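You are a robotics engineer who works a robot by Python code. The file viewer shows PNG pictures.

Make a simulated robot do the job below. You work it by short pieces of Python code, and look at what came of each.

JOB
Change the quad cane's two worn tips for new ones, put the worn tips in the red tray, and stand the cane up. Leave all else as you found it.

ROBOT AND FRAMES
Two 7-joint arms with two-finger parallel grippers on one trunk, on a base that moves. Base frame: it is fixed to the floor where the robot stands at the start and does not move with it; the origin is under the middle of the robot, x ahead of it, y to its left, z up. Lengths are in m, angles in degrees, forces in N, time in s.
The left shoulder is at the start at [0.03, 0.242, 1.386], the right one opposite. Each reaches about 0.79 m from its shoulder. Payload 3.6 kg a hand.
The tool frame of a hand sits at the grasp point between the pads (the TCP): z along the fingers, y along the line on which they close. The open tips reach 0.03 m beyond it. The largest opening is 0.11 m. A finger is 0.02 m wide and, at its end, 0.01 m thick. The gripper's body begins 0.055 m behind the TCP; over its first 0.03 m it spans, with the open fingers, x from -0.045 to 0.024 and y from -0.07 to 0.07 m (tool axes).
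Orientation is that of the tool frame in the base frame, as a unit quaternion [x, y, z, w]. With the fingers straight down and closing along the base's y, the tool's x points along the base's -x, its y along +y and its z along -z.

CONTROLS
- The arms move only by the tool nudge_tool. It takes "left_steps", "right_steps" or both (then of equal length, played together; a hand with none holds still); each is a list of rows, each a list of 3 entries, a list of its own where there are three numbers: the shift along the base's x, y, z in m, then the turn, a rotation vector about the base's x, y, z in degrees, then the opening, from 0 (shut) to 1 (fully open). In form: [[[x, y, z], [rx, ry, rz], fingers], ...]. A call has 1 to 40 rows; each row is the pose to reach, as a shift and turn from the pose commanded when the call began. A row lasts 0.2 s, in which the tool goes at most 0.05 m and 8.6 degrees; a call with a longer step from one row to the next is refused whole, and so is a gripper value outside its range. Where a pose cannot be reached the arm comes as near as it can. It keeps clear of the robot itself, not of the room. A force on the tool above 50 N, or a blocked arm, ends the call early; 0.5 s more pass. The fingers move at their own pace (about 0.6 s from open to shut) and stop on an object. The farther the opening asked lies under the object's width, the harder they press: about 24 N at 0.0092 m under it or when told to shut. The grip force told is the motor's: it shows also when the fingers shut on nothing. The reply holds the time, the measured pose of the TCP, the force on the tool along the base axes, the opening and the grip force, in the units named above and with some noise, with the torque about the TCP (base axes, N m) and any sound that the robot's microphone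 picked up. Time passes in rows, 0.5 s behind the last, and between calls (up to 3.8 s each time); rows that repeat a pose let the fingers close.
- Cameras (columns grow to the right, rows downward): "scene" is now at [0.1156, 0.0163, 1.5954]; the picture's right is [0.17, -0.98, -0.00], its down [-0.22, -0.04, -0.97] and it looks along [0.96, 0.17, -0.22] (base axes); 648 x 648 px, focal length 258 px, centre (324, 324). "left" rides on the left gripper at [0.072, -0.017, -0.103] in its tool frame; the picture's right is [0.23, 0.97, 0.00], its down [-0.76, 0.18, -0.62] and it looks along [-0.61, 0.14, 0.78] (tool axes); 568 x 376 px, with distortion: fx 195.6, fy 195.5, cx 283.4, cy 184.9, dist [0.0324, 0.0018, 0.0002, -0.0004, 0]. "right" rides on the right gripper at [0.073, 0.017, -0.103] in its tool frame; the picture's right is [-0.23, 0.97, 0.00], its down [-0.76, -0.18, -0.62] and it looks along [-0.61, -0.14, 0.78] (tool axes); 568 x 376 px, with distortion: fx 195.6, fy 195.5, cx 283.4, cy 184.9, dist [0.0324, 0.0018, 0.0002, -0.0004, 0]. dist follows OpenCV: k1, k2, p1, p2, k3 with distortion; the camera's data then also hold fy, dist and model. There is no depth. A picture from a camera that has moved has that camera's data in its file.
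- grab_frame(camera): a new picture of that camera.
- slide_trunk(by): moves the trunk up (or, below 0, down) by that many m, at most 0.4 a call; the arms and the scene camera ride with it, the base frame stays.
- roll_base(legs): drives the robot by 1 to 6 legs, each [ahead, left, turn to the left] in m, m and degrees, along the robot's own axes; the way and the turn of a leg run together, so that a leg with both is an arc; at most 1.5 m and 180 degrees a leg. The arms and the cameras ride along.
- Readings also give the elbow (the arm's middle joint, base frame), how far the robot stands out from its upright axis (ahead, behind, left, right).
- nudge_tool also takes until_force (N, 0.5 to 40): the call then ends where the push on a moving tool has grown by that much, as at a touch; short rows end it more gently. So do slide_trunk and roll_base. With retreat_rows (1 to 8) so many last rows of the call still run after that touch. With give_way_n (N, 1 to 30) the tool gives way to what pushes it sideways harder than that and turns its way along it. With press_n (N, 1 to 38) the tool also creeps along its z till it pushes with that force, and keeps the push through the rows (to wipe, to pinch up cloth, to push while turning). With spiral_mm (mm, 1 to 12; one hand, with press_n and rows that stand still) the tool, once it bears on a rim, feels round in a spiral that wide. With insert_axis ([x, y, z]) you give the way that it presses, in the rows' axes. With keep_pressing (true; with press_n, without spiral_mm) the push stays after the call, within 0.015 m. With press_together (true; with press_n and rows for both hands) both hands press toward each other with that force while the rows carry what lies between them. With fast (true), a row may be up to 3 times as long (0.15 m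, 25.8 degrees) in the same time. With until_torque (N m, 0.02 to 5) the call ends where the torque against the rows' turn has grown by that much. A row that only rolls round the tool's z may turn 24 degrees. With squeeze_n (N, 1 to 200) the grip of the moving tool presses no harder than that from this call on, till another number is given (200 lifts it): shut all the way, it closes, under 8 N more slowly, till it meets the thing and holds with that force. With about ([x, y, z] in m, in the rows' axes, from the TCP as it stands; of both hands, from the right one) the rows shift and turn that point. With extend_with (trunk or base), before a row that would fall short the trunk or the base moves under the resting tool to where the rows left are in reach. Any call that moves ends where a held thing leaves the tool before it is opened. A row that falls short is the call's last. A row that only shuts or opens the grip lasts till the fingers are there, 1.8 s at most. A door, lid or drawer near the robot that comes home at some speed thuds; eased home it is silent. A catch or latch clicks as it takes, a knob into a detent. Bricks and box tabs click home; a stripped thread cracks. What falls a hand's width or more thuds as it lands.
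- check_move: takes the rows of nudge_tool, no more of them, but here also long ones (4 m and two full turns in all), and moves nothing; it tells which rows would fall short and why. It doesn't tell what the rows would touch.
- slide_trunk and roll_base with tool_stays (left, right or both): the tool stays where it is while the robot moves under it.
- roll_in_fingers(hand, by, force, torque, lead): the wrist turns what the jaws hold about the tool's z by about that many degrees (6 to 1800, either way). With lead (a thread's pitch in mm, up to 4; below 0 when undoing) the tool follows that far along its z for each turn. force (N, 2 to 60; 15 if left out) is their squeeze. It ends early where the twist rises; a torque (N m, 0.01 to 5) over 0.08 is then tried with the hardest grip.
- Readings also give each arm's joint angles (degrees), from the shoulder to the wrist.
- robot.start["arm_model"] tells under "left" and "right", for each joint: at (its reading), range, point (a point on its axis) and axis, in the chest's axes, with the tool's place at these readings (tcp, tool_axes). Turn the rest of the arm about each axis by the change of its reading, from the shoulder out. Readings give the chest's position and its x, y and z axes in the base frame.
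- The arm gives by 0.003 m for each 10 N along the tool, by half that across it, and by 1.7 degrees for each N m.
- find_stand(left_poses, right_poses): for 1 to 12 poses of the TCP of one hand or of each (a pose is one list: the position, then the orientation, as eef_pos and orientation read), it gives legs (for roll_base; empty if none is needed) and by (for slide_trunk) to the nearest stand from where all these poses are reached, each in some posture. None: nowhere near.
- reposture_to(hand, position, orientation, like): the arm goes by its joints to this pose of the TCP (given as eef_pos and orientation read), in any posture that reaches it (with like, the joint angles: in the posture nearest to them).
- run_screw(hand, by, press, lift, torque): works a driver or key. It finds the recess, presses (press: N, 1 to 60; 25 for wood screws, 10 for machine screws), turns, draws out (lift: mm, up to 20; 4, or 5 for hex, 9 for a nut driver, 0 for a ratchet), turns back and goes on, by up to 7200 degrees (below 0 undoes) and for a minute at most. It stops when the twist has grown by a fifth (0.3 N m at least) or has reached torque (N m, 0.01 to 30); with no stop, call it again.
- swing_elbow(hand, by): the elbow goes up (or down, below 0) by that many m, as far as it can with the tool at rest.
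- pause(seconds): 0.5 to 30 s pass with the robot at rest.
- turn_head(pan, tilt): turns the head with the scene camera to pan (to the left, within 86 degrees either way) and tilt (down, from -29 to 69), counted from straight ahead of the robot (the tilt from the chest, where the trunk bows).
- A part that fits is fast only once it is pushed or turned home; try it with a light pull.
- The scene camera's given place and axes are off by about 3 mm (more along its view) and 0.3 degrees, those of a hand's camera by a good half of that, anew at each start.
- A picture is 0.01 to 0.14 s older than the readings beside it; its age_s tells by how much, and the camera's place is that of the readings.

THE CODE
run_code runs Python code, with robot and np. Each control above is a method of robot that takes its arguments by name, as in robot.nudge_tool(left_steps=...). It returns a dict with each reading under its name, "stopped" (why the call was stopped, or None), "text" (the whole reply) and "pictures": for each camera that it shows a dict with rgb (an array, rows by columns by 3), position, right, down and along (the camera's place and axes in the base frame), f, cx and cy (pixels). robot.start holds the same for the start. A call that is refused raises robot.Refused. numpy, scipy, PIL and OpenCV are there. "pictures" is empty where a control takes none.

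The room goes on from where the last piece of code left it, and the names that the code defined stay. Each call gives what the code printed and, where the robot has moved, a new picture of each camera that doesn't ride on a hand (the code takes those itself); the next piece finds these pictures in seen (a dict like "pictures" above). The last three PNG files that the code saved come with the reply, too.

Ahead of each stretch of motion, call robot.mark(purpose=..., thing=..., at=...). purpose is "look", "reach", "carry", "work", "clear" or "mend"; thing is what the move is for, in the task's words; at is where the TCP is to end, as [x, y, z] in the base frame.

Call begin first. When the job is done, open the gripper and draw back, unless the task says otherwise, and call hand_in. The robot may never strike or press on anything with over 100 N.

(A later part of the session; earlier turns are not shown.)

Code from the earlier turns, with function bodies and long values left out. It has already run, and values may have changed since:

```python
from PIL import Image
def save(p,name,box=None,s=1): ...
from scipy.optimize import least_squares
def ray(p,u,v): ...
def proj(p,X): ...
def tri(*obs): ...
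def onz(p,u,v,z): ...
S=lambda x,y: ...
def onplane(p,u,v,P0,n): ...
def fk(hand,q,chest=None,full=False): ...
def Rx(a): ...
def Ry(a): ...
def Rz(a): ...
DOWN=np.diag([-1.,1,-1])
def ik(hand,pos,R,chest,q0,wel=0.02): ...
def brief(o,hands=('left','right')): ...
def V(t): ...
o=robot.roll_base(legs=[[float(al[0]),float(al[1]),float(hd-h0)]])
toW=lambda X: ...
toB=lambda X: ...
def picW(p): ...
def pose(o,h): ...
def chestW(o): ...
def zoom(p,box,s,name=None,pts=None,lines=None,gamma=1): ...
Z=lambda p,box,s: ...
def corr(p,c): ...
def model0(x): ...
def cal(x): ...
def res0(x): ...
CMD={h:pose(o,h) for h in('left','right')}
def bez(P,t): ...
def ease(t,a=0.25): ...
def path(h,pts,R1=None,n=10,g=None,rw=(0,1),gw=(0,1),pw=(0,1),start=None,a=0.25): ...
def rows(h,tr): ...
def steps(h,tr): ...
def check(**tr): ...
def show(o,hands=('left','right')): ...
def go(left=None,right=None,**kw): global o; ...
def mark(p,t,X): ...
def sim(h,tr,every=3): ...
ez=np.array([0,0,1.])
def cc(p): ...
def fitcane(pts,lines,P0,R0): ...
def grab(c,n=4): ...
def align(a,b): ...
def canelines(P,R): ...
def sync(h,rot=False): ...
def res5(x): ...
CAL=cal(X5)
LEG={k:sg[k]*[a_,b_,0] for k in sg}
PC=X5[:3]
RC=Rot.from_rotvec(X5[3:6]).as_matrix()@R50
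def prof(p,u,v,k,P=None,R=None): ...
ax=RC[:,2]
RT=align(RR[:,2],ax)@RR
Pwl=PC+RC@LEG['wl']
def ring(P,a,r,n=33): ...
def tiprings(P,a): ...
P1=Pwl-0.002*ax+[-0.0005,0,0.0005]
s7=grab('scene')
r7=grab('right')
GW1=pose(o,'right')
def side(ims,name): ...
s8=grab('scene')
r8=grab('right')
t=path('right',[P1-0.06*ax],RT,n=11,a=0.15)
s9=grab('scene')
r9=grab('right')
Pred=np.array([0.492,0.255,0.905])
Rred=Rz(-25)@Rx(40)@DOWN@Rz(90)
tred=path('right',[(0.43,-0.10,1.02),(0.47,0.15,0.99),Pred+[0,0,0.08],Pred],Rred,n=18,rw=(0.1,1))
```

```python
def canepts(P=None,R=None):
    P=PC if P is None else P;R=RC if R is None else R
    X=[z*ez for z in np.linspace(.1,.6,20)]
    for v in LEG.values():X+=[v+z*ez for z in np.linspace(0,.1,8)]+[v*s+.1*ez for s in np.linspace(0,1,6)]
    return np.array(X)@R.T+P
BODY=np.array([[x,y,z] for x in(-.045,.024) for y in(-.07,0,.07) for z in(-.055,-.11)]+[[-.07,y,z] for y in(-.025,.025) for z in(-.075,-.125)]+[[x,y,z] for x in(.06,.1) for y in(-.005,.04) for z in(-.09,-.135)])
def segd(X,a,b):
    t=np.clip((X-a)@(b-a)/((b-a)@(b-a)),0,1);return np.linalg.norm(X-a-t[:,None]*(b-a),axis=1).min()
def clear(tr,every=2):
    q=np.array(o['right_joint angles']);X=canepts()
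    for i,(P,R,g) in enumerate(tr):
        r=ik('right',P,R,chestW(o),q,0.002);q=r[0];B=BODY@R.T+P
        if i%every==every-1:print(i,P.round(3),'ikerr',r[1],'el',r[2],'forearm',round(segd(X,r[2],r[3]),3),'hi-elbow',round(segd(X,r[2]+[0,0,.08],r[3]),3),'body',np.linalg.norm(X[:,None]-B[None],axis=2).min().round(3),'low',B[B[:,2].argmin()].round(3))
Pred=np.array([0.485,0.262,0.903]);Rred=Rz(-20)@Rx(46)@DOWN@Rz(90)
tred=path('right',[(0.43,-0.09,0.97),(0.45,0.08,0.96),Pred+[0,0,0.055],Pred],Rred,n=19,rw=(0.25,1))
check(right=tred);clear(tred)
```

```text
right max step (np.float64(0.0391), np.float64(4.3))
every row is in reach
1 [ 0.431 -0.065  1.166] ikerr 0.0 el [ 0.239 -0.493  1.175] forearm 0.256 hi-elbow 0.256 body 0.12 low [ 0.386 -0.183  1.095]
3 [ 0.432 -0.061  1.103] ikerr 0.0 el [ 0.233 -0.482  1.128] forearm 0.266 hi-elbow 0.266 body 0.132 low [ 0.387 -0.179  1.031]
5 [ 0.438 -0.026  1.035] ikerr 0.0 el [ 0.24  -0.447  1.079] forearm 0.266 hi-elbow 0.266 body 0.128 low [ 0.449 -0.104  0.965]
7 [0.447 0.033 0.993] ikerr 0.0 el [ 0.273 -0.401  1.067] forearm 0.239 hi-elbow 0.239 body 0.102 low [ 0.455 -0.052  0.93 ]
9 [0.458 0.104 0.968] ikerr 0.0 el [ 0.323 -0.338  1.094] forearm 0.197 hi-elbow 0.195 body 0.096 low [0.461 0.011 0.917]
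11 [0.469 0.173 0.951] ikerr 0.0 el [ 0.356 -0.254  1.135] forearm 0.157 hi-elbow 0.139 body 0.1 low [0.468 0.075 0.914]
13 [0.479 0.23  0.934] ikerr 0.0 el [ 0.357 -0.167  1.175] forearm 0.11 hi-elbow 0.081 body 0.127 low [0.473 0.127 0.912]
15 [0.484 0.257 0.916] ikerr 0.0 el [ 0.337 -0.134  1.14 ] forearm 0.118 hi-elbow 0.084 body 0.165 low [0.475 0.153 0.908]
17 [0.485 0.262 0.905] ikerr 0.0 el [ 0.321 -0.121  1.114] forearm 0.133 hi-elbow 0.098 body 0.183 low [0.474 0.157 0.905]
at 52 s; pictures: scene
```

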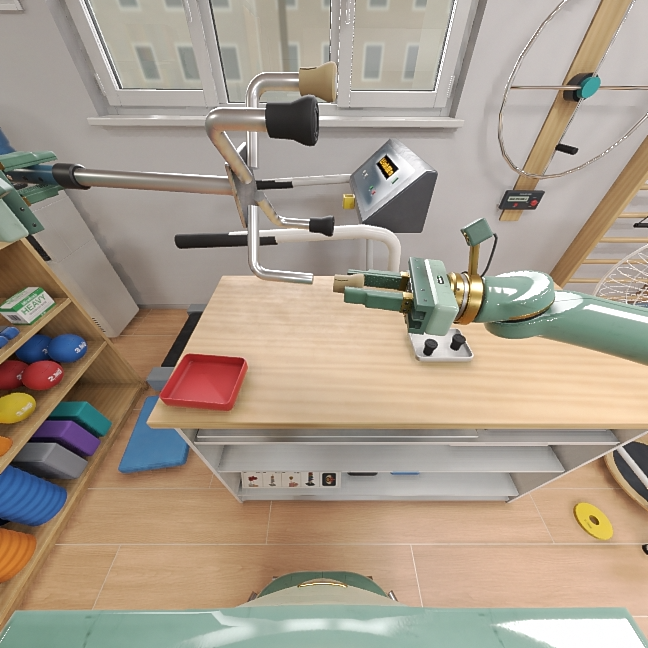

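```python
Pred=np.array([0.474,0.255,0.909])
tred=path('right',[(0.43,-0.09,0.97),(0.445,0.08,0.96),Pred+[0,0,0.045],Pred],Rred,n=19,rw=(0.25,1))
mark('carry','first worn tip',Pred)
go(right=tred)
r10=grab('right',1);zoom(r10,(0,0,568,376),2,'r.png')
```

```text
stopped: None t 57.3
left [0.5607 0.4009 1.2999] err mm [ 0.7  0.9 -0.1] deg [-0.07  0.04 -0.28] F [ 0.   0.8 -8.6] T [ 0.176  0.016 -0.19 ] gap 0.0245 24.2 
   q [98.1, 85.6, -79.2, 114.7, 41.1, -26.2, 155.7] el [0.117 0.549 1.242]
right [0.4741 0.2542 0.9093] err mm [ 0.1 -0.8  0.3] deg [-0.1  -0.02 -0.19] F [0.2 0.5 0. ] T [-0.013 -0.029 -0.01 ] gap 0.0322 24.1 
   q [65.8, -14.5, -85.4, 57.4, -135.4, 44.7, -8.2] el [ 0.311 -0.137  1.086]
  >> right joints allow a turn about the tool's z of: [110.0, -190.0]
at 57 s; pictures: scene, r.png
```

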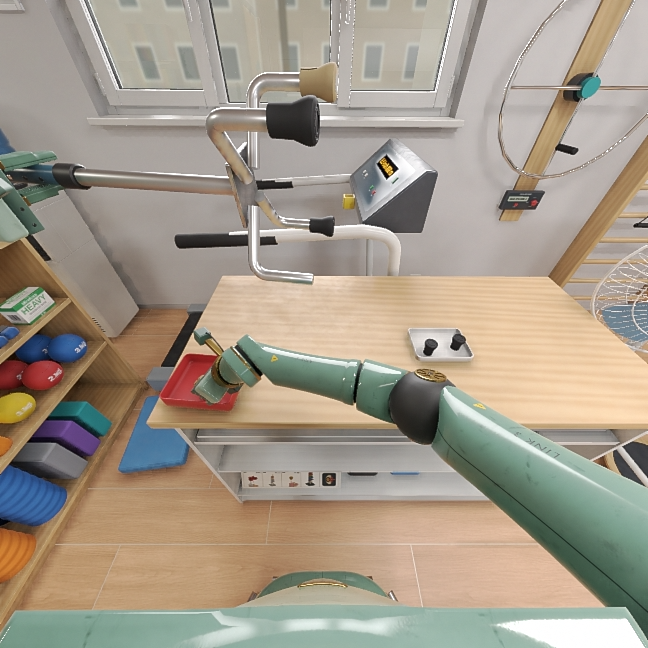

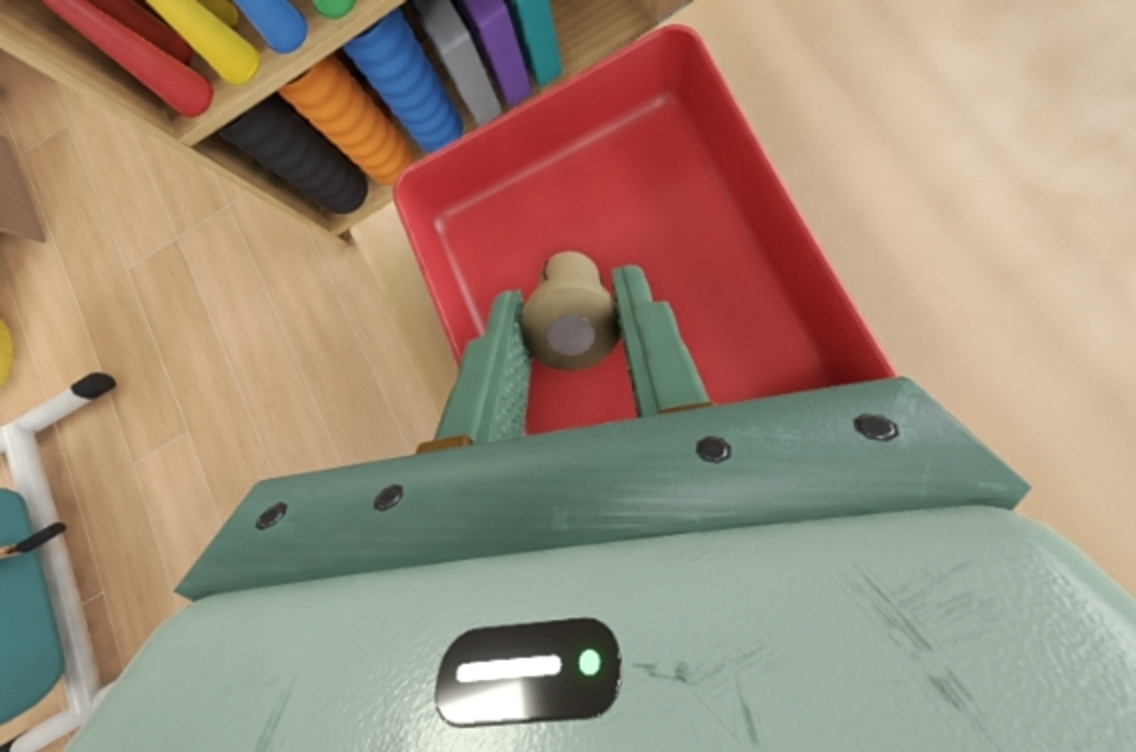

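```python
N1=np.array([0.5916,-0.2869,0.9044]);N2=np.array([0.608,-0.3657,0.9044]);RD=DOWN@Rz(90)
Pq=Pred+[0.004,0,-0.002]
t0=[(Pq,Rred,0.42)]*2
t1=path('right',[Pq+[0,-0.04,0.075],(0.47,0.0,0.93),N1+[-0.02,0.04,0.09],N1+[0,0,0.06]],RD,n=21,g=0.5,start=t0[-1],rw=(0.35,1),gw=(0.3,0.6))
check(right=t0+t1);clear(t0+t1)
```

```text
right max step (np.float64(0.0476), np.float64(4.88))
every row is in reach
1 [0.478 0.255 0.907] ikerr 0.0 el [ 0.317 -0.134  1.093] forearm 0.143 hi-elbow 0.109 body 0.176 low [0.419 0.167 0.909]
3 [0.478 0.251 0.914] ikerr 0.0 el [ 0.322 -0.141  1.097] forearm 0.137 hi-elbow 0.104 body 0.168 low [0.419 0.163 0.916]
5 [0.478 0.23  0.93 ] ikerr 0.0 el [ 0.334 -0.168  1.104] forearm 0.124 hi-elbow 0.095 body 0.144 low [0.419 0.142 0.931]
7 [0.48  0.178 0.945] ikerr 0.0 el [ 0.346 -0.224  1.11 ] forearm 0.112 hi-elbow 0.093 body 0.101 low [0.421 0.09  0.947]
9 [0.487 0.102 0.953] ikerr 0.0 el [ 0.346 -0.297  1.119] forearm 0.109 hi-elbow 0.107 body 0.076 low [0.429 0.014 0.955]
11 [0.501 0.013 0.959] ikerr 0.0 el [ 0.334 -0.363  1.142] forearm 0.139 hi-elbow 0.139 body 0.081 low [ 0.445 -0.076  0.968]
13 [ 0.521 -0.08   0.964] ikerr 0.0 el [ 0.32  -0.406  1.173] forearm 0.195 hi-elbow 0.195 body 0.1 low [ 0.436 -0.128  0.984]
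15 [ 0.546 -0.167  0.969] ikerr 0.0 el [ 0.311 -0.426  1.199] forearm 0.233 hi-elbow 0.233 body 0.136 low [ 0.465 -0.216  0.999]
17 [ 0.571 -0.238  0.972] ikerr 0.0 el [ 0.315 -0.424  1.222] forearm 0.268 hi-elbow 0.268 body 0.175 low [ 0.494 -0.287  1.012]
19 [ 0.586 -0.275  0.969] ikerr 0.0 el [ 0.327 -0.406  1.236] forearm 0.277 hi-elbow 0.277 body 0.195 low [ 0.513 -0.322  1.018]
21 [ 0.591 -0.286  0.965] ikerr 0.0 el [ 0.335 -0.392  1.243] forearm 0.272 hi-elbow 0.272 body 0.201 low [ 0.521 -0.331  1.019]
at 57 s; pictures: scene
```

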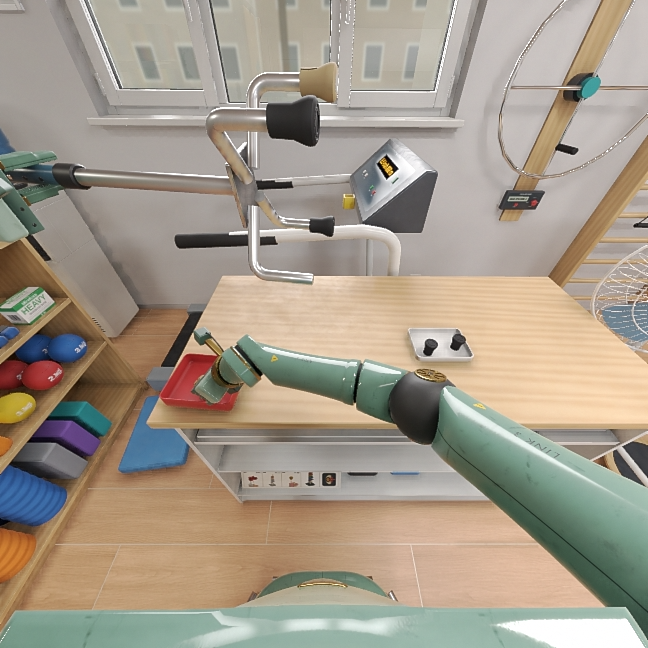

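```python
mark('clear','first worn tip',Pq)
go(right=t0)
mark('reach','first new tip',N1+[0,0,0.01])
go(right=t1)
r11=grab('right');s11=grab('scene')
zoom(cc(r11),(150,60,420,230),5,'r.png',pts=[N1,N2],lines=tiprings(N1,-ez)+tiprings(N2,-ez),gamma=0.7)
zoom(cc(s11),(390,280,500,380),9,'a.png',pts=[N1,N2])
```

```text
stopped: None t 57.9
left [0.5605 0.4012 1.299 ] err mm [ 0.5  1.2 -1. ] deg [-0.22 -0.07  0.31] F [-0.2 -0.5 -8.4] T [ 0.094 -0.031  0.12 ] gap 0.0245 24.1 
   q [98.1, 85.6, -79.1, 114.8, 40.7, -26.9, 156.6] el [0.116 0.549 1.239]
right [0.4765 0.2538 0.9079] err mm [-1.5 -1.2  0.9] deg [-0.14  0.12 -0.14] F [0.1 0.  0.2] T [ 0.029 -0.013  0.02 ] gap 0.0461 0.0 
   q [65.8, -15.2, -85.1, 55.5, -133.9, 44.1, -10.0] el [ 0.314 -0.135  1.088]
  >> right joints allow a turn about the tool's z of: [110.0, -180.0]
stopped: None t 62.5
left [0.5607 0.4003 1.2995] err mm [ 0.7  0.3 -0.5] deg [0.04 0.07 0.49] F [-0.6  0.5 -8.3] T [ 0.05  -0.005  0.11 ] gap 0.0245 23.5 
   q [98.1, 85.6, -79.0, 115.0, 40.5, -27.3, 156.9] el [0.116 0.549 1.239]
right [ 0.5921 -0.2895  0.9653] err mm [ 0.5 -2.6  0.9] deg [0.04 0.11 0.11] F [-0.2  1.   0.2] T [-0.013 -0.015  0.01 ] gap 0.053 0.1 
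   q [95.0, 34.4, -103.9, 63.8, -111.5, 91.2, -88.6] el [ 0.331 -0.401  1.22 ]
  >> right joints allow a turn about the tool's z of: [270.0, -80.0]
at 62 s; pictures: scene, r.png, a.png
```

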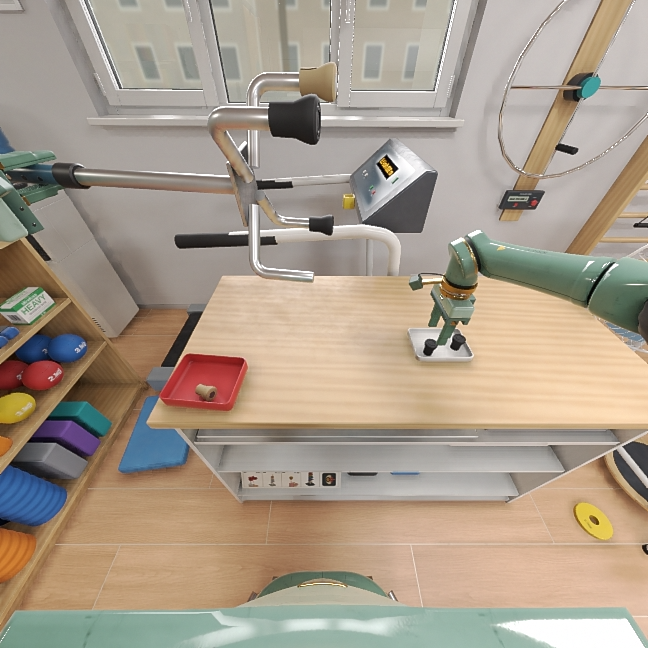

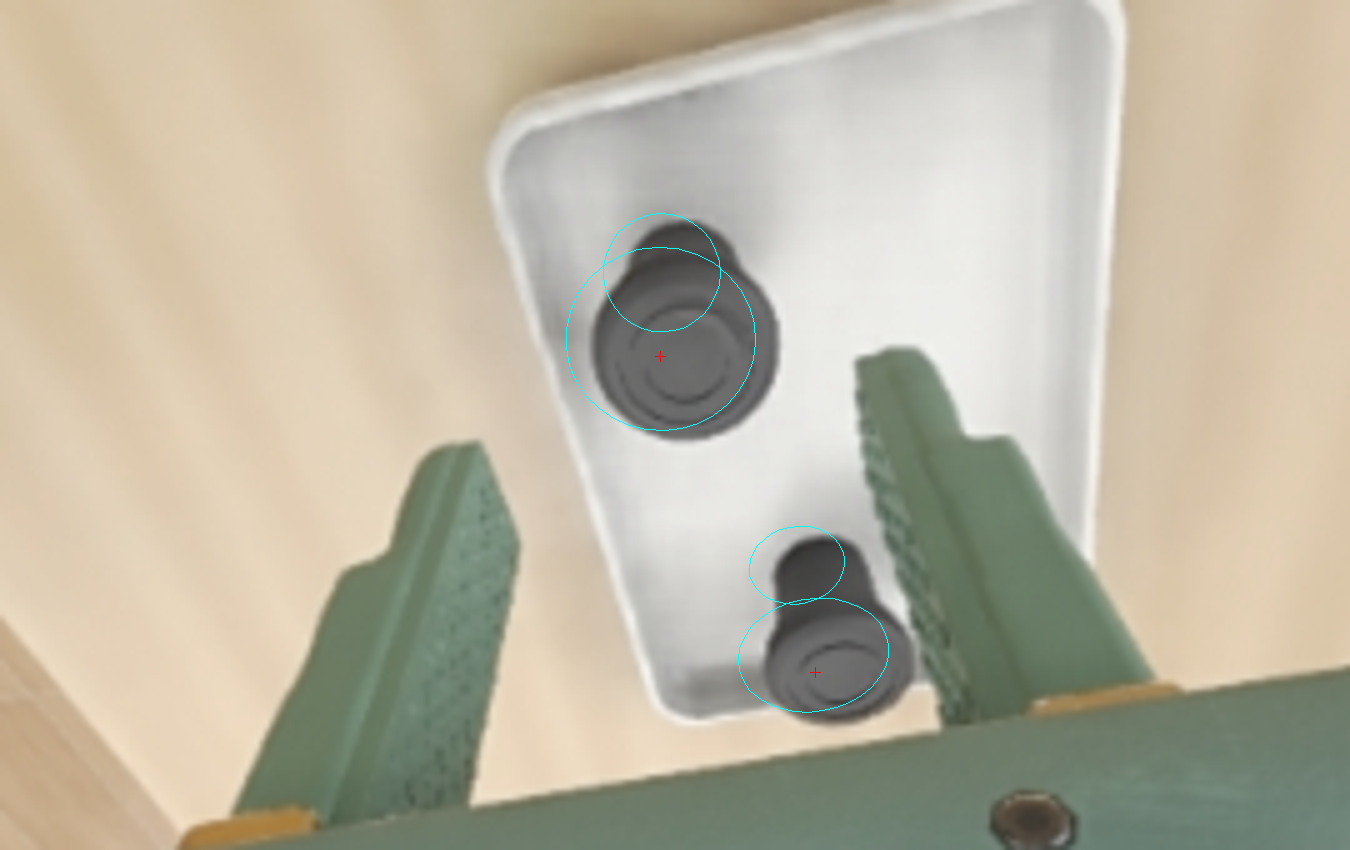

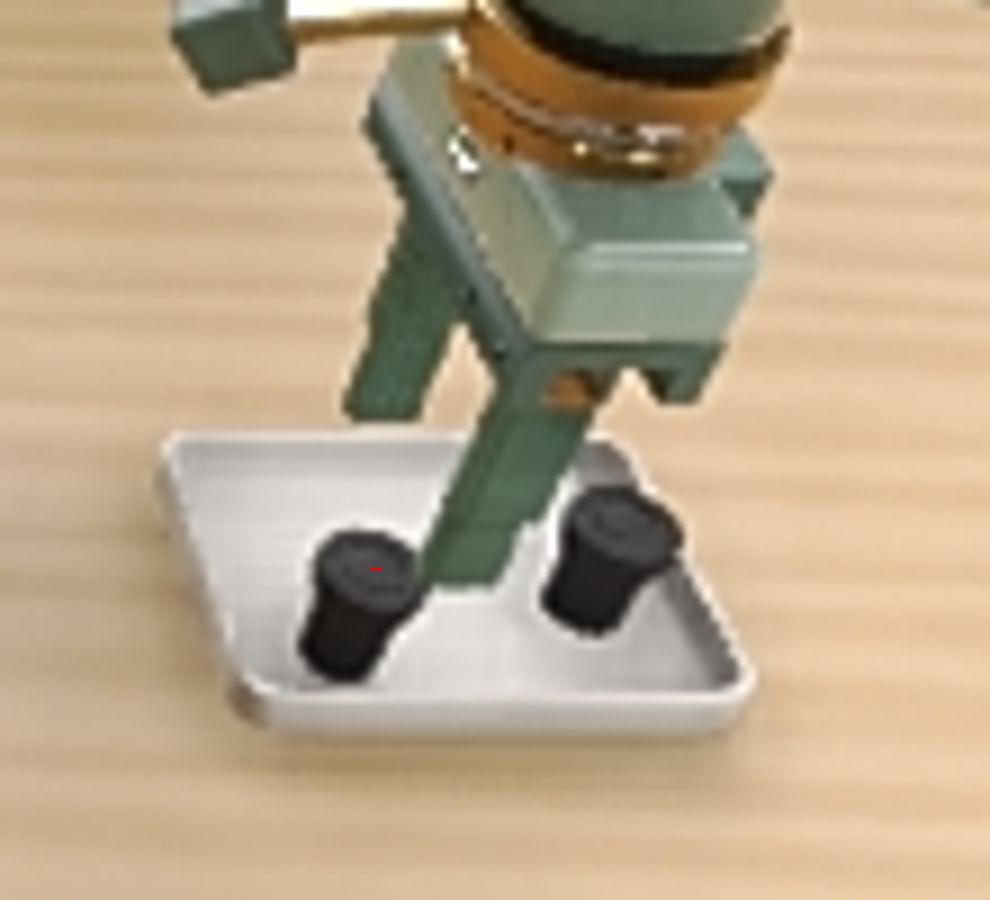

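```python
from scipy.ndimage import map_coordinates
PZ=np.array([0,0.0015,0.004,0.007,0.021,0.0405]);PRr=np.array([0.0138,0.0158,0.0168,0.0166,0.0122,0.0118])
def sdf_ray(oo,d,P,a):
    t0=(P+0.02*a-oo)@d;X=oo+np.linspace(t0-.04,t0+.04,321)[:,None]*d-P
    z=X@a;rr=np.linalg.norm(X-z[:,None]*a,axis=1)
    return np.maximum(rr-np.interp(z,PZ,PRr),np.maximum(-z,z-PZ[-1])).min()
def edges(p,c,angs,r0,r1):
    g=p['rgb'].astype(float).mean(2);out=[]
    for A in np.radians(angs):
        rs=np.arange(r0,r1,0.1);v=map_coordinates(g,[c[1]-.5-rs*np.cos(A),c[0]-.5+rs*np.sin(A)],order=3)
        i=np.argmax(np.gradient(v));out.append((c[0]+rs[i]*np.sin(A),c[1]-rs[i]*np.cos(A)))
    return np.array(out)
def fittip(p,E,P0,a,extra=None):
    rays=[ray(cc(p),u,v) for u,v in E]
    f=lambda x:np.r_[[sdf_ray(oo,d,x,a)*1e3/0.3 for oo,d in rays],extra(x) if extra else []]
    s=least_squares(f,P0,loss='soft_l1',diff_step=1e-4);print('rms',np.sqrt(np.mean(s.fun**2)).round(2));return s.x
E1=edges(r11,(150+686/5,60+345/5),np.arange(0,360,10),15,28)
E2=edges(r11,(150+838/5,60+662/5),np.r_[np.arange(-130,30,10),170,180,190],9,28)
n1=fittip(r11,E1,N1,-ez);n2=fittip(r11,E2,N2,-ez,lambda x:[(x[2]-n1[2])/0.0003]);print(n1,n2)
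print(tri((cc(r11),*proj(cc(r11),n1)),(cc(s11),390+368/9,280+565/9)))
print(tri((cc(r11),*proj(cc(r11),n2)),(cc(s11),390+622/9,280+520/9)))
print('rim',tri((cc(r11),150+505/5,60+135/5),(cc(s11),390+252/9,280+690/9)),tri((cc(r11),150+668/5,60+716/5),(cc(s11),390+748/9,280+690/9)))
# worn tip in the hand, in the tool frame
Pg,Rg=GW1;X=onplane(cc(r7),220+326/5,90+387/5,Pg+0.005*Rg[:,2],Rg[:,2]);print('worn sole in tool',Rg.T@(X-Pg))
Pm,Rm=pose(o,'right');g=o['right_finger_gap']/2
Ls=[np.array([[.01,s*g,-.02],[.01,s*g,.03],[-.01,s*g,.03],[-.01,s*g,-.02]])@Rm.T+Pm for s in(1,-1)]
zoom(cc(r11),(150,60,420,230),5,'r.png',pts=[n1,n2],lines=tiprings(n1,-ez)+tiprings(n2,-ez)+Ls,gamma=0.7)
print(Rm.T@(r11['position']-Pm),Rg.T@(r7['position']-Pg))
```

```text
rms 0.32
rms 0.75
[ 0.5956 -0.289   0.9046] [ 0.6133 -0.369   0.9045]
(array([ 0.5956, -0.2886,  0.9016]), [array([-0.1, -1.8]), array([ 0.6, -0.1])])
(array([ 0.6131, -0.3686,  0.9027]), [array([-0.5, -1.3]), array([ 0.5, -0.3])])
rim (array([ 0.571 , -0.2532,  0.8749]), [array([-0. ,  0.1]), array([-0.,  0.])]) (array([ 0.5677, -0.3951,  0.8784]), [array([-0.1, -0.3]), array([ 0.2, -0.1])])
worn sole in tool [0.0023 0.0025 0.005 ]
[ 0.0723  0.0164 -0.1029] [ 0.0723  0.0174 -0.1032]
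at 62 s; pictures: r.png
```

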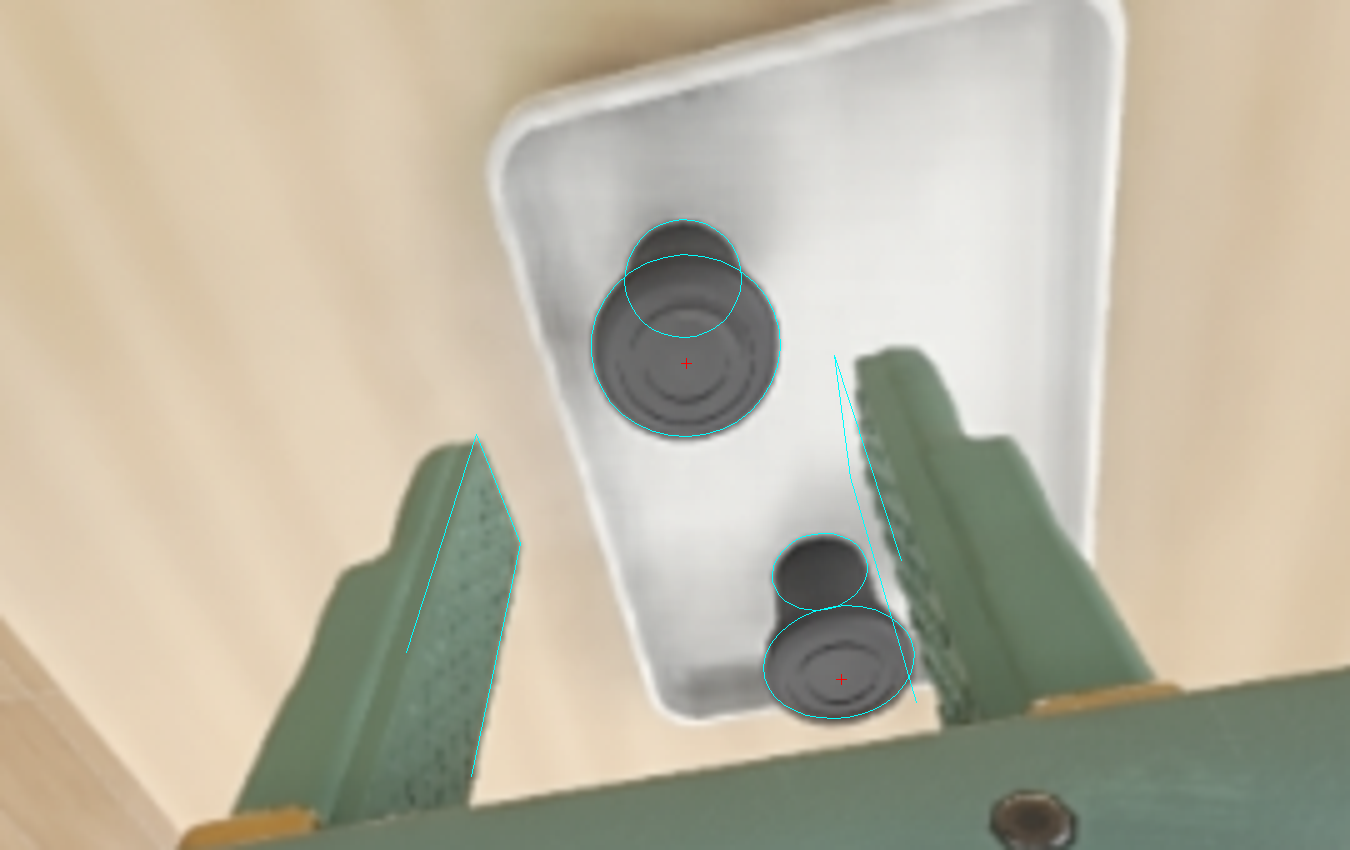

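```python
CAL['right']=CAL['right'].copy();CAL['right'][:3]-=0.002*np.array([0.97,-0.18,-0.14])
Pn=np.array([0.5935,-0.2883,0.913])
mark('reach','first new tip',Pn)
t=path('right',[Pn+[0,0,0.03],Pn],n=5,g=0.45)
go(right=t)
r12=grab('right')
E=edges(r12,(285,156),np.r_[np.arange(-70,50,10),np.arange(130,230,10)],17,38)
Pm,Rm=pose(o,'right');X=fittip(r12,E,n1,-ez);print('tip in tool',Rm.T@(X-Pm))
zoom(cc(r12),(220,90,350,220),6,'r.png',lines=tiprings(X,-ez),gamma=.7)
```

```text
stopped: None t 64.0
left [0.5607 0.4004 1.2995] err mm [ 0.7  0.4 -0.5] deg [0.04 0.07 0.49] F [ 0.1  0.3 -8.2] T [0.071 0.003 0.04 ] gap 0.0245 23.9 
   q [98.1, 85.6, -79.0, 115.0, 40.5, -27.3, 156.9] el [0.116 0.549 1.239]
right [ 0.5934 -0.2903  0.9136] err mm [-0.1 -2.   0.6] deg [ 0.04  0.11 -0.  ] F [-0.5 -0.7  1. ] T [-0.015  0.013 -0.02 ] gap 0.0503 0.1 
   q [88.9, 32.1, -103.3, 58.6, -111.2, 85.7, -88.5] el [ 0.331 -0.388  1.189]
  >> right joints allow a turn about the tool's z of: [280.0, -80.0]
rms 0.53
tip in tool [ 0.0028 -0.0005  0.0081]
at 64 s; pictures: scene, r.png
```

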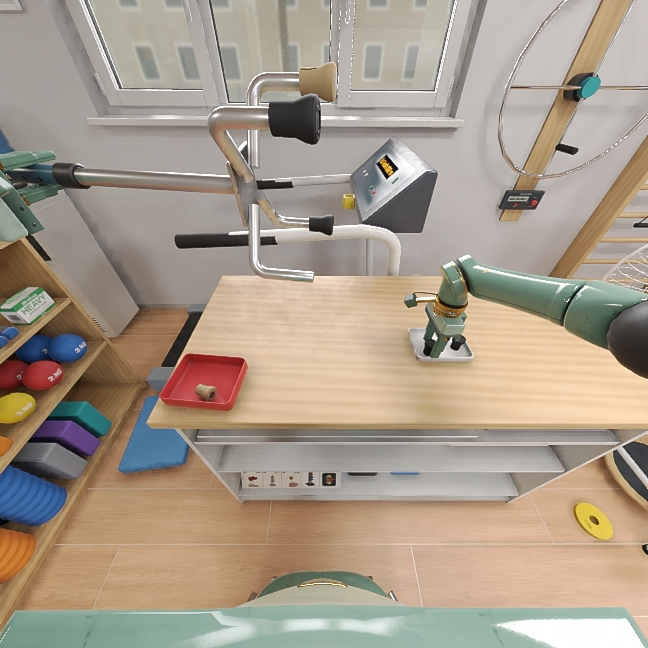

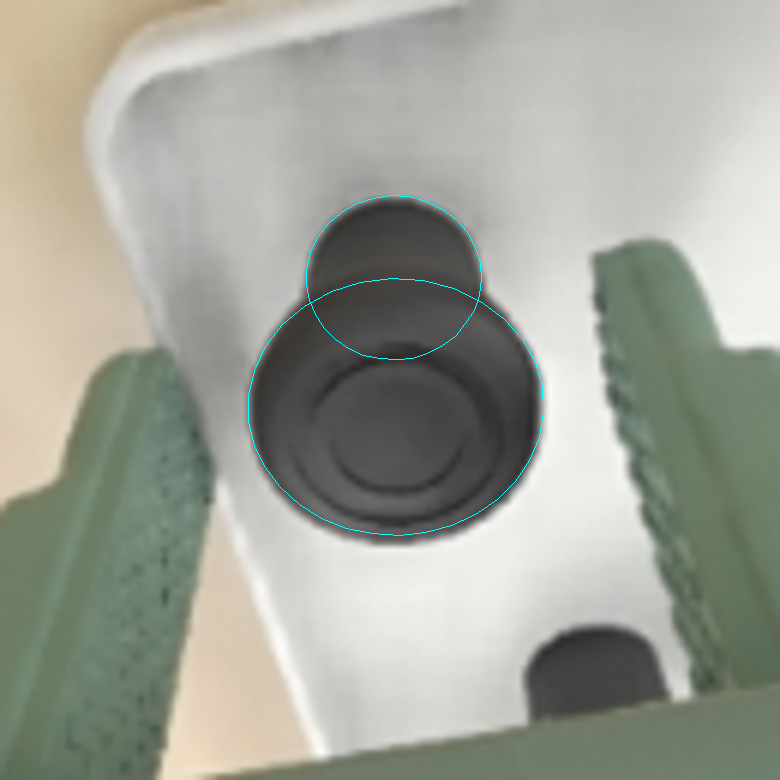

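```python
Pn2=Pn+[-0.0004,0.0018,0]
go(right=[(Pn2,RD,0.34),(Pn2,RD,0),(Pn2,RD,0)])
r13=grab('right');GN1=pose(o,'right')
assert 0.03<o['right_finger_gap']<0.035
Ppre=Pwl-0.056*ax
t=path('right',[Pn2+[0,0,0.15],Ppre-0.12*ax,Ppre],RT,n=19,rw=(0.08,0.95),a=0.22)
check(right=t);mark('carry','first new tip',Pwl-0.008*ax)
go(right=t)
r14=grab('right');s14=grab('scene')
side([zoom(q,(235,70,335,210),5,gamma=.7) for q in(r13,r14,r9)],'r.png');zoom(s14,(240,240,380,320),9,'a.png')
```

```text
stopped: None t 64.7
left [0.5607 0.4004 1.2995] err mm [ 0.7  0.4 -0.5] deg [0.04 0.07 0.49] F [-0.   0.6 -8.3] T [0.085 0.004 0.08 ] gap 0.0245 24.1 
   q [98.1, 85.6, -79.0, 115.0, 40.5, -27.3, 156.9] el [0.116 0.549 1.239]
right [ 0.5932 -0.2892  0.9142] err mm [ 0.1 -2.7  1.2] deg [-0.13  0.3  -0.  ] F [ 0.8  0.4 -0.2] T [ 0.022 -0.02   0.02 ] gap 0.0324 23.8 
   q [89.0, 31.9, -103.3, 58.6, -111.2, 85.9, -88.3] el [ 0.333 -0.383  1.191]
  >> left_mean force: [-0.04, 0.31, -8.31]
  >> right_mean force: [0.16, 0.02, 0.15]
  >> right joints allow a turn about the tool's z of: [280.0, -80.0]
right max step (np.float64(0.0322), np.float64(7.08))
every row is in reach
stopped: None t 68.9
left [0.5607 0.4004 1.2996] err mm [ 0.7  0.4 -0.4] deg [-0.11  0.14  0.49] F [-0.3 -0.7 -9. ] T [0.099 0.005 0.12 ] gap 0.0245 23.6 
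   q [98.0, 85.6, -79.1, 115.0, 40.3, -27.3, 157.0] el [0.116 0.548 1.241]
right [ 0.4342 -0.0585  1.1927] err mm [ 1.3 -1.2  1.5] deg [ 0.19  0.35 -0.28] F [ 0.2 -0.1  0.3] T [-0.001  0.014 -0.01 ] gap 0.0324 23.9 
   q [64.2, 53.7, -60.4, 121.3, -48.7, 25.2, -66.0] el [ 0.238 -0.481  1.135]
  >> right joints allow a turn about the tool's z of: [340.0, -120.0]
at 69 s; pictures: scene, r.png, a.png
```

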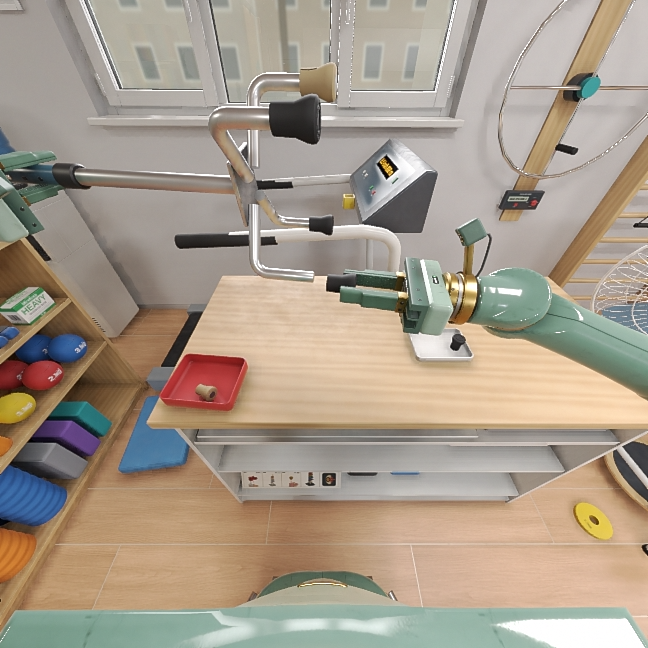

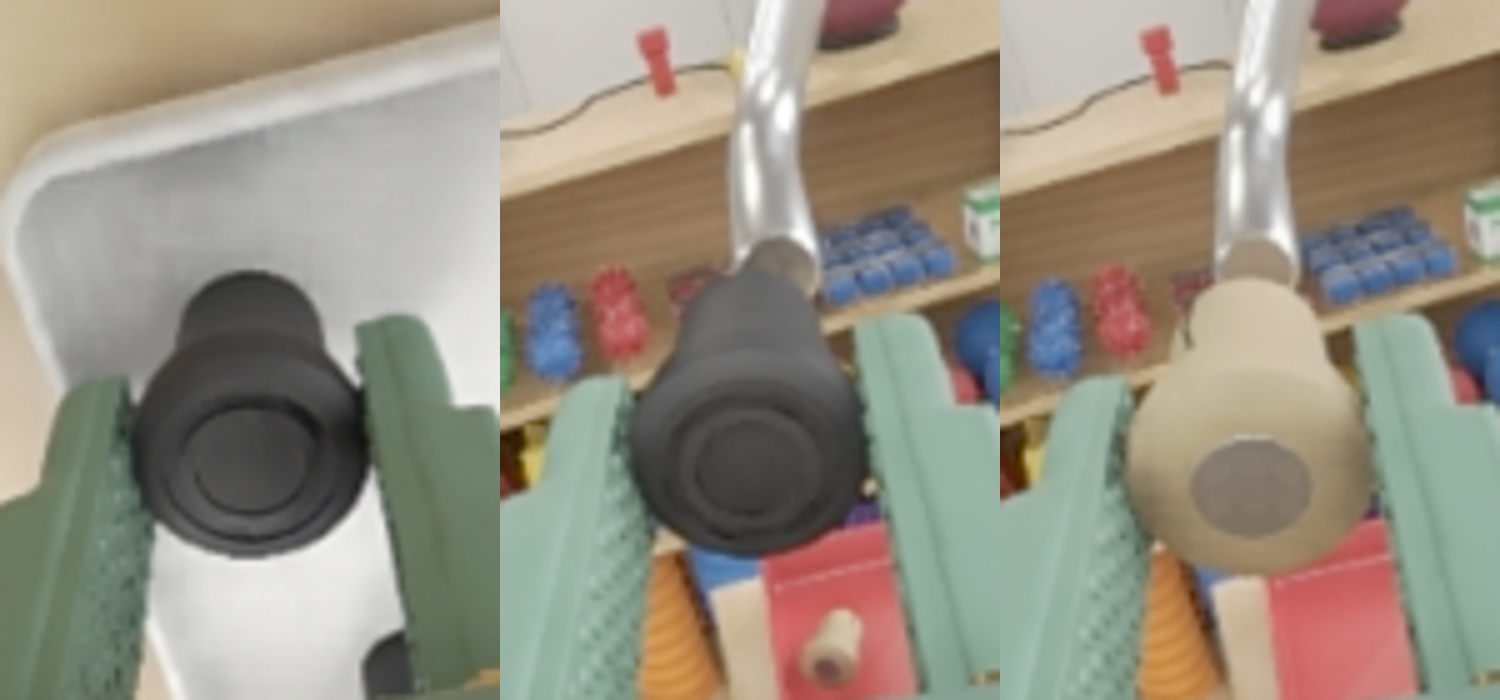

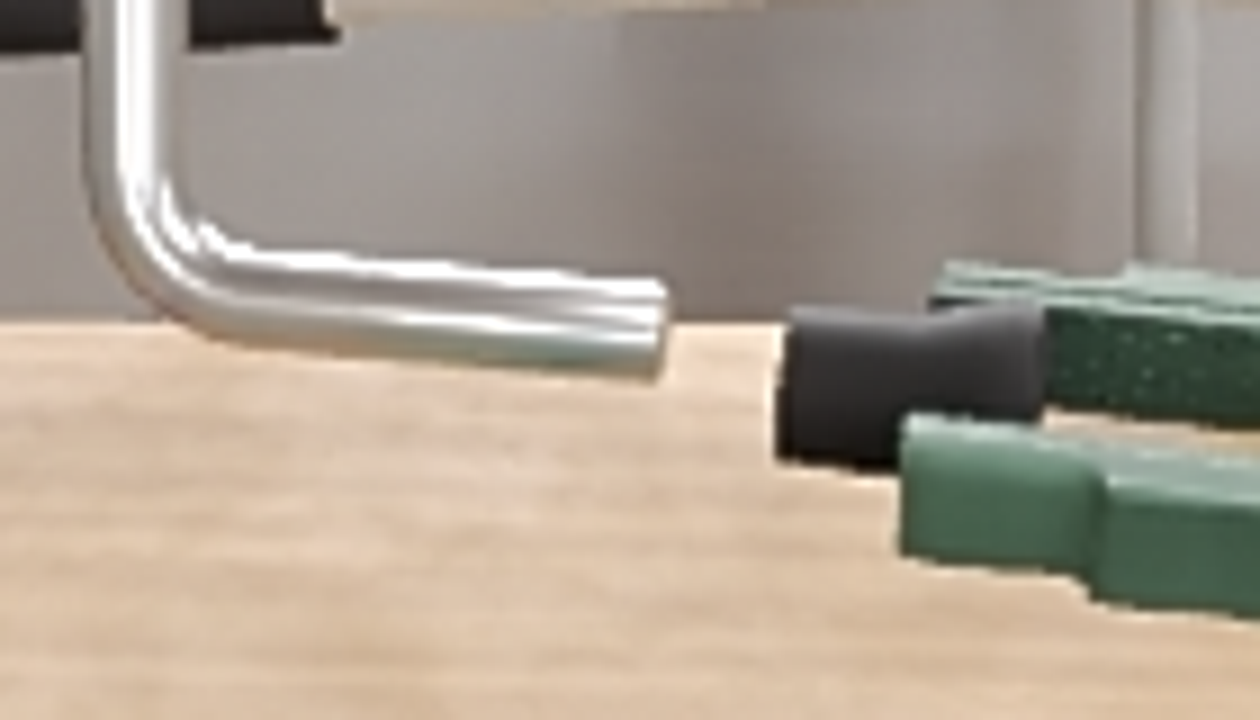

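```python
E=edges(r13,(285.3,158),np.r_[np.arange(-60,45,8),np.arange(130,215,8)],17,38)
X=fittip(r13,E,n1,GN1[1][:,2]);tipT=GN1[1].T@(X-GN1[0]);print('tip in tool',tipT)
mouth_px=proj(cc(r13),X+0.0405*GN1[1][:,2]);print(mouth_px)
s_=Z(cc(s14),(240,240),9);r_=Z(cc(r14),(235,70),5)
M,e1=tri(s_(785,384),(cc(r14),*mouth_px));Lg,e2=tri(s_(659,332),r_(279,274))
Pm,Rm=pose(o,'right');print(M,e1,Lg,e2,'mouth in tool',Rm.T@(M-Pm),'leg-mouth in tool',Rm.T@(Lg-M))
Lr=onplane(*r_(279,274),Lg,ax)
side([zoom(cc(r14),(265,95,315,150),16,lines=[ring(Lr,ax,.008),ring(Lr+.05*ax,ax,.008)],gamma=.8),zoom(cc(r14),(265,95,315,150),16,gamma=.8)],'r.png')
Ls=onplane(*s_(659,332),Lg,np.array([1,0,0]));Ms=onplane(*s_(785,384),M,np.array([1,0,0]))
zoom(cc(s14),(280,260,360,300),16,'a.png',lines=[ring(Ls,ax,.008),ring(Ls+.04*ax,ax,.008)]+tiprings(Ms-.0405*ax,ax))
```

```text
rms 0.48
tip in tool [ 0.0024 -0.0007  0.0084]
[284.9161 137.7344]
[ 0.4428 -0.0101  1.1943] [array([-0.3, -1.1]), array([-0.5,  1.8])] [0.4525 0.0092 1.1967] [array([-0.2, -0.6]), array([-0.3,  1. ])] mouth in tool [ 0.0007 -0.      0.0492] leg-mouth in tool [0.0021 0.0062 0.0208]
at 69 s; pictures: r.png, a.png
```

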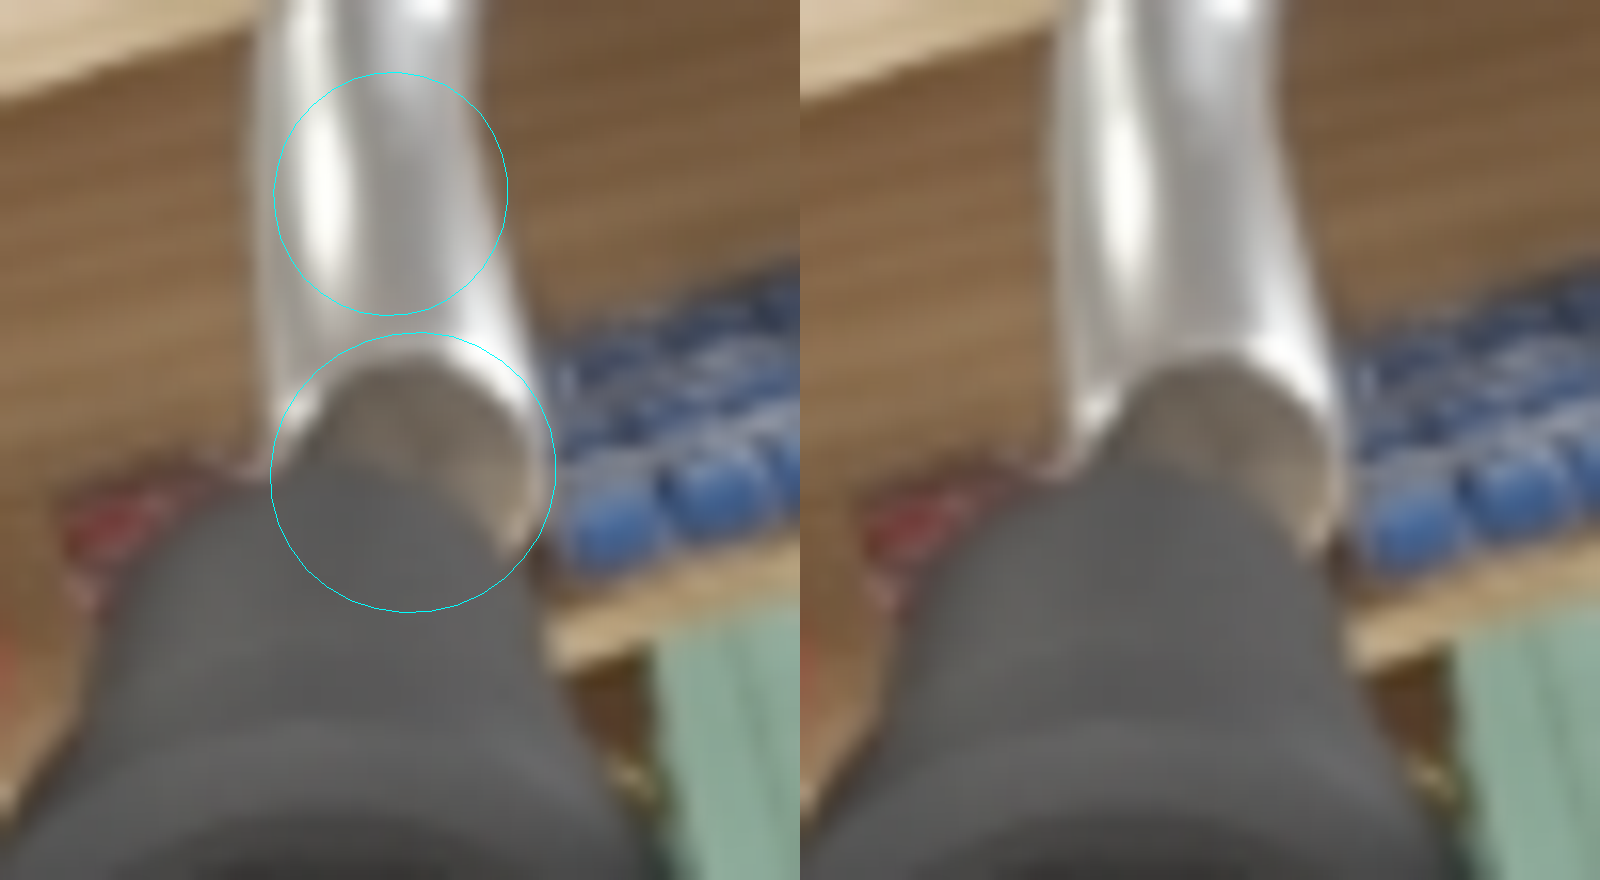

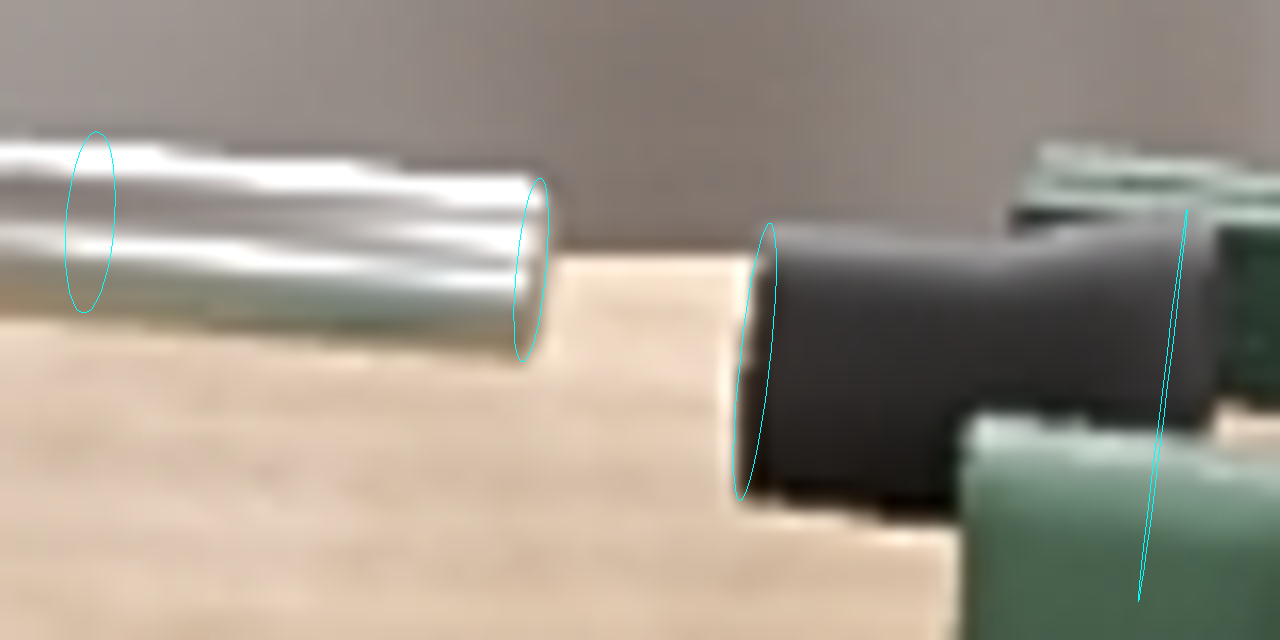

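```python
ax1=Rz(0.9)@ax;RT1=Rz(0.9)@RT
dM=Rm@np.array([0.0021,0.0060,0.0208])-0.005*ax1
Pa=CMD['right'][0]+dM-(RT1-RT)@np.array([0,0,0.049])
go(right=path('right',[Pa-0.005*ax1,Pa],RT1,n=4))
r15=grab('right');s15=grab('scene')
zoom(r15,(260,100,310,155),16,'r.png',gamma=.8);zoom(s15,(280,260,360,300),16,'a.png')
```

```text
stopped: None t 70.0
left [0.5606 0.4003 1.2996] err mm [ 0.6  0.3 -0.4] deg [-0.11  0.14  0.49] F [-0.1  0.5 -8. ] T [ 0.079 -0.032  0.05 ] gap 0.0245 23.8 
   q [98.0, 85.6, -79.1, 115.0, 40.3, -27.3, 157.1] el [0.116 0.548 1.241]
right [ 0.4433 -0.0448  1.1939] err mm [ 0.9 -1.8  0.4] deg [ 0.08  0.31 -0.57] F [-1.4  0.1  0.7] T [ 0.001 -0.028 -0.05 ] gap 0.0324 24.3 
   q [66.8, 50.6, -62.4, 118.9, -50.1, 24.9, -64.3] el [ 0.253 -0.467  1.138]
  >> right joints allow a turn about the tool's z of: [340.0, -120.0]
at 70 s; pictures: scene, r.png, a.png
```

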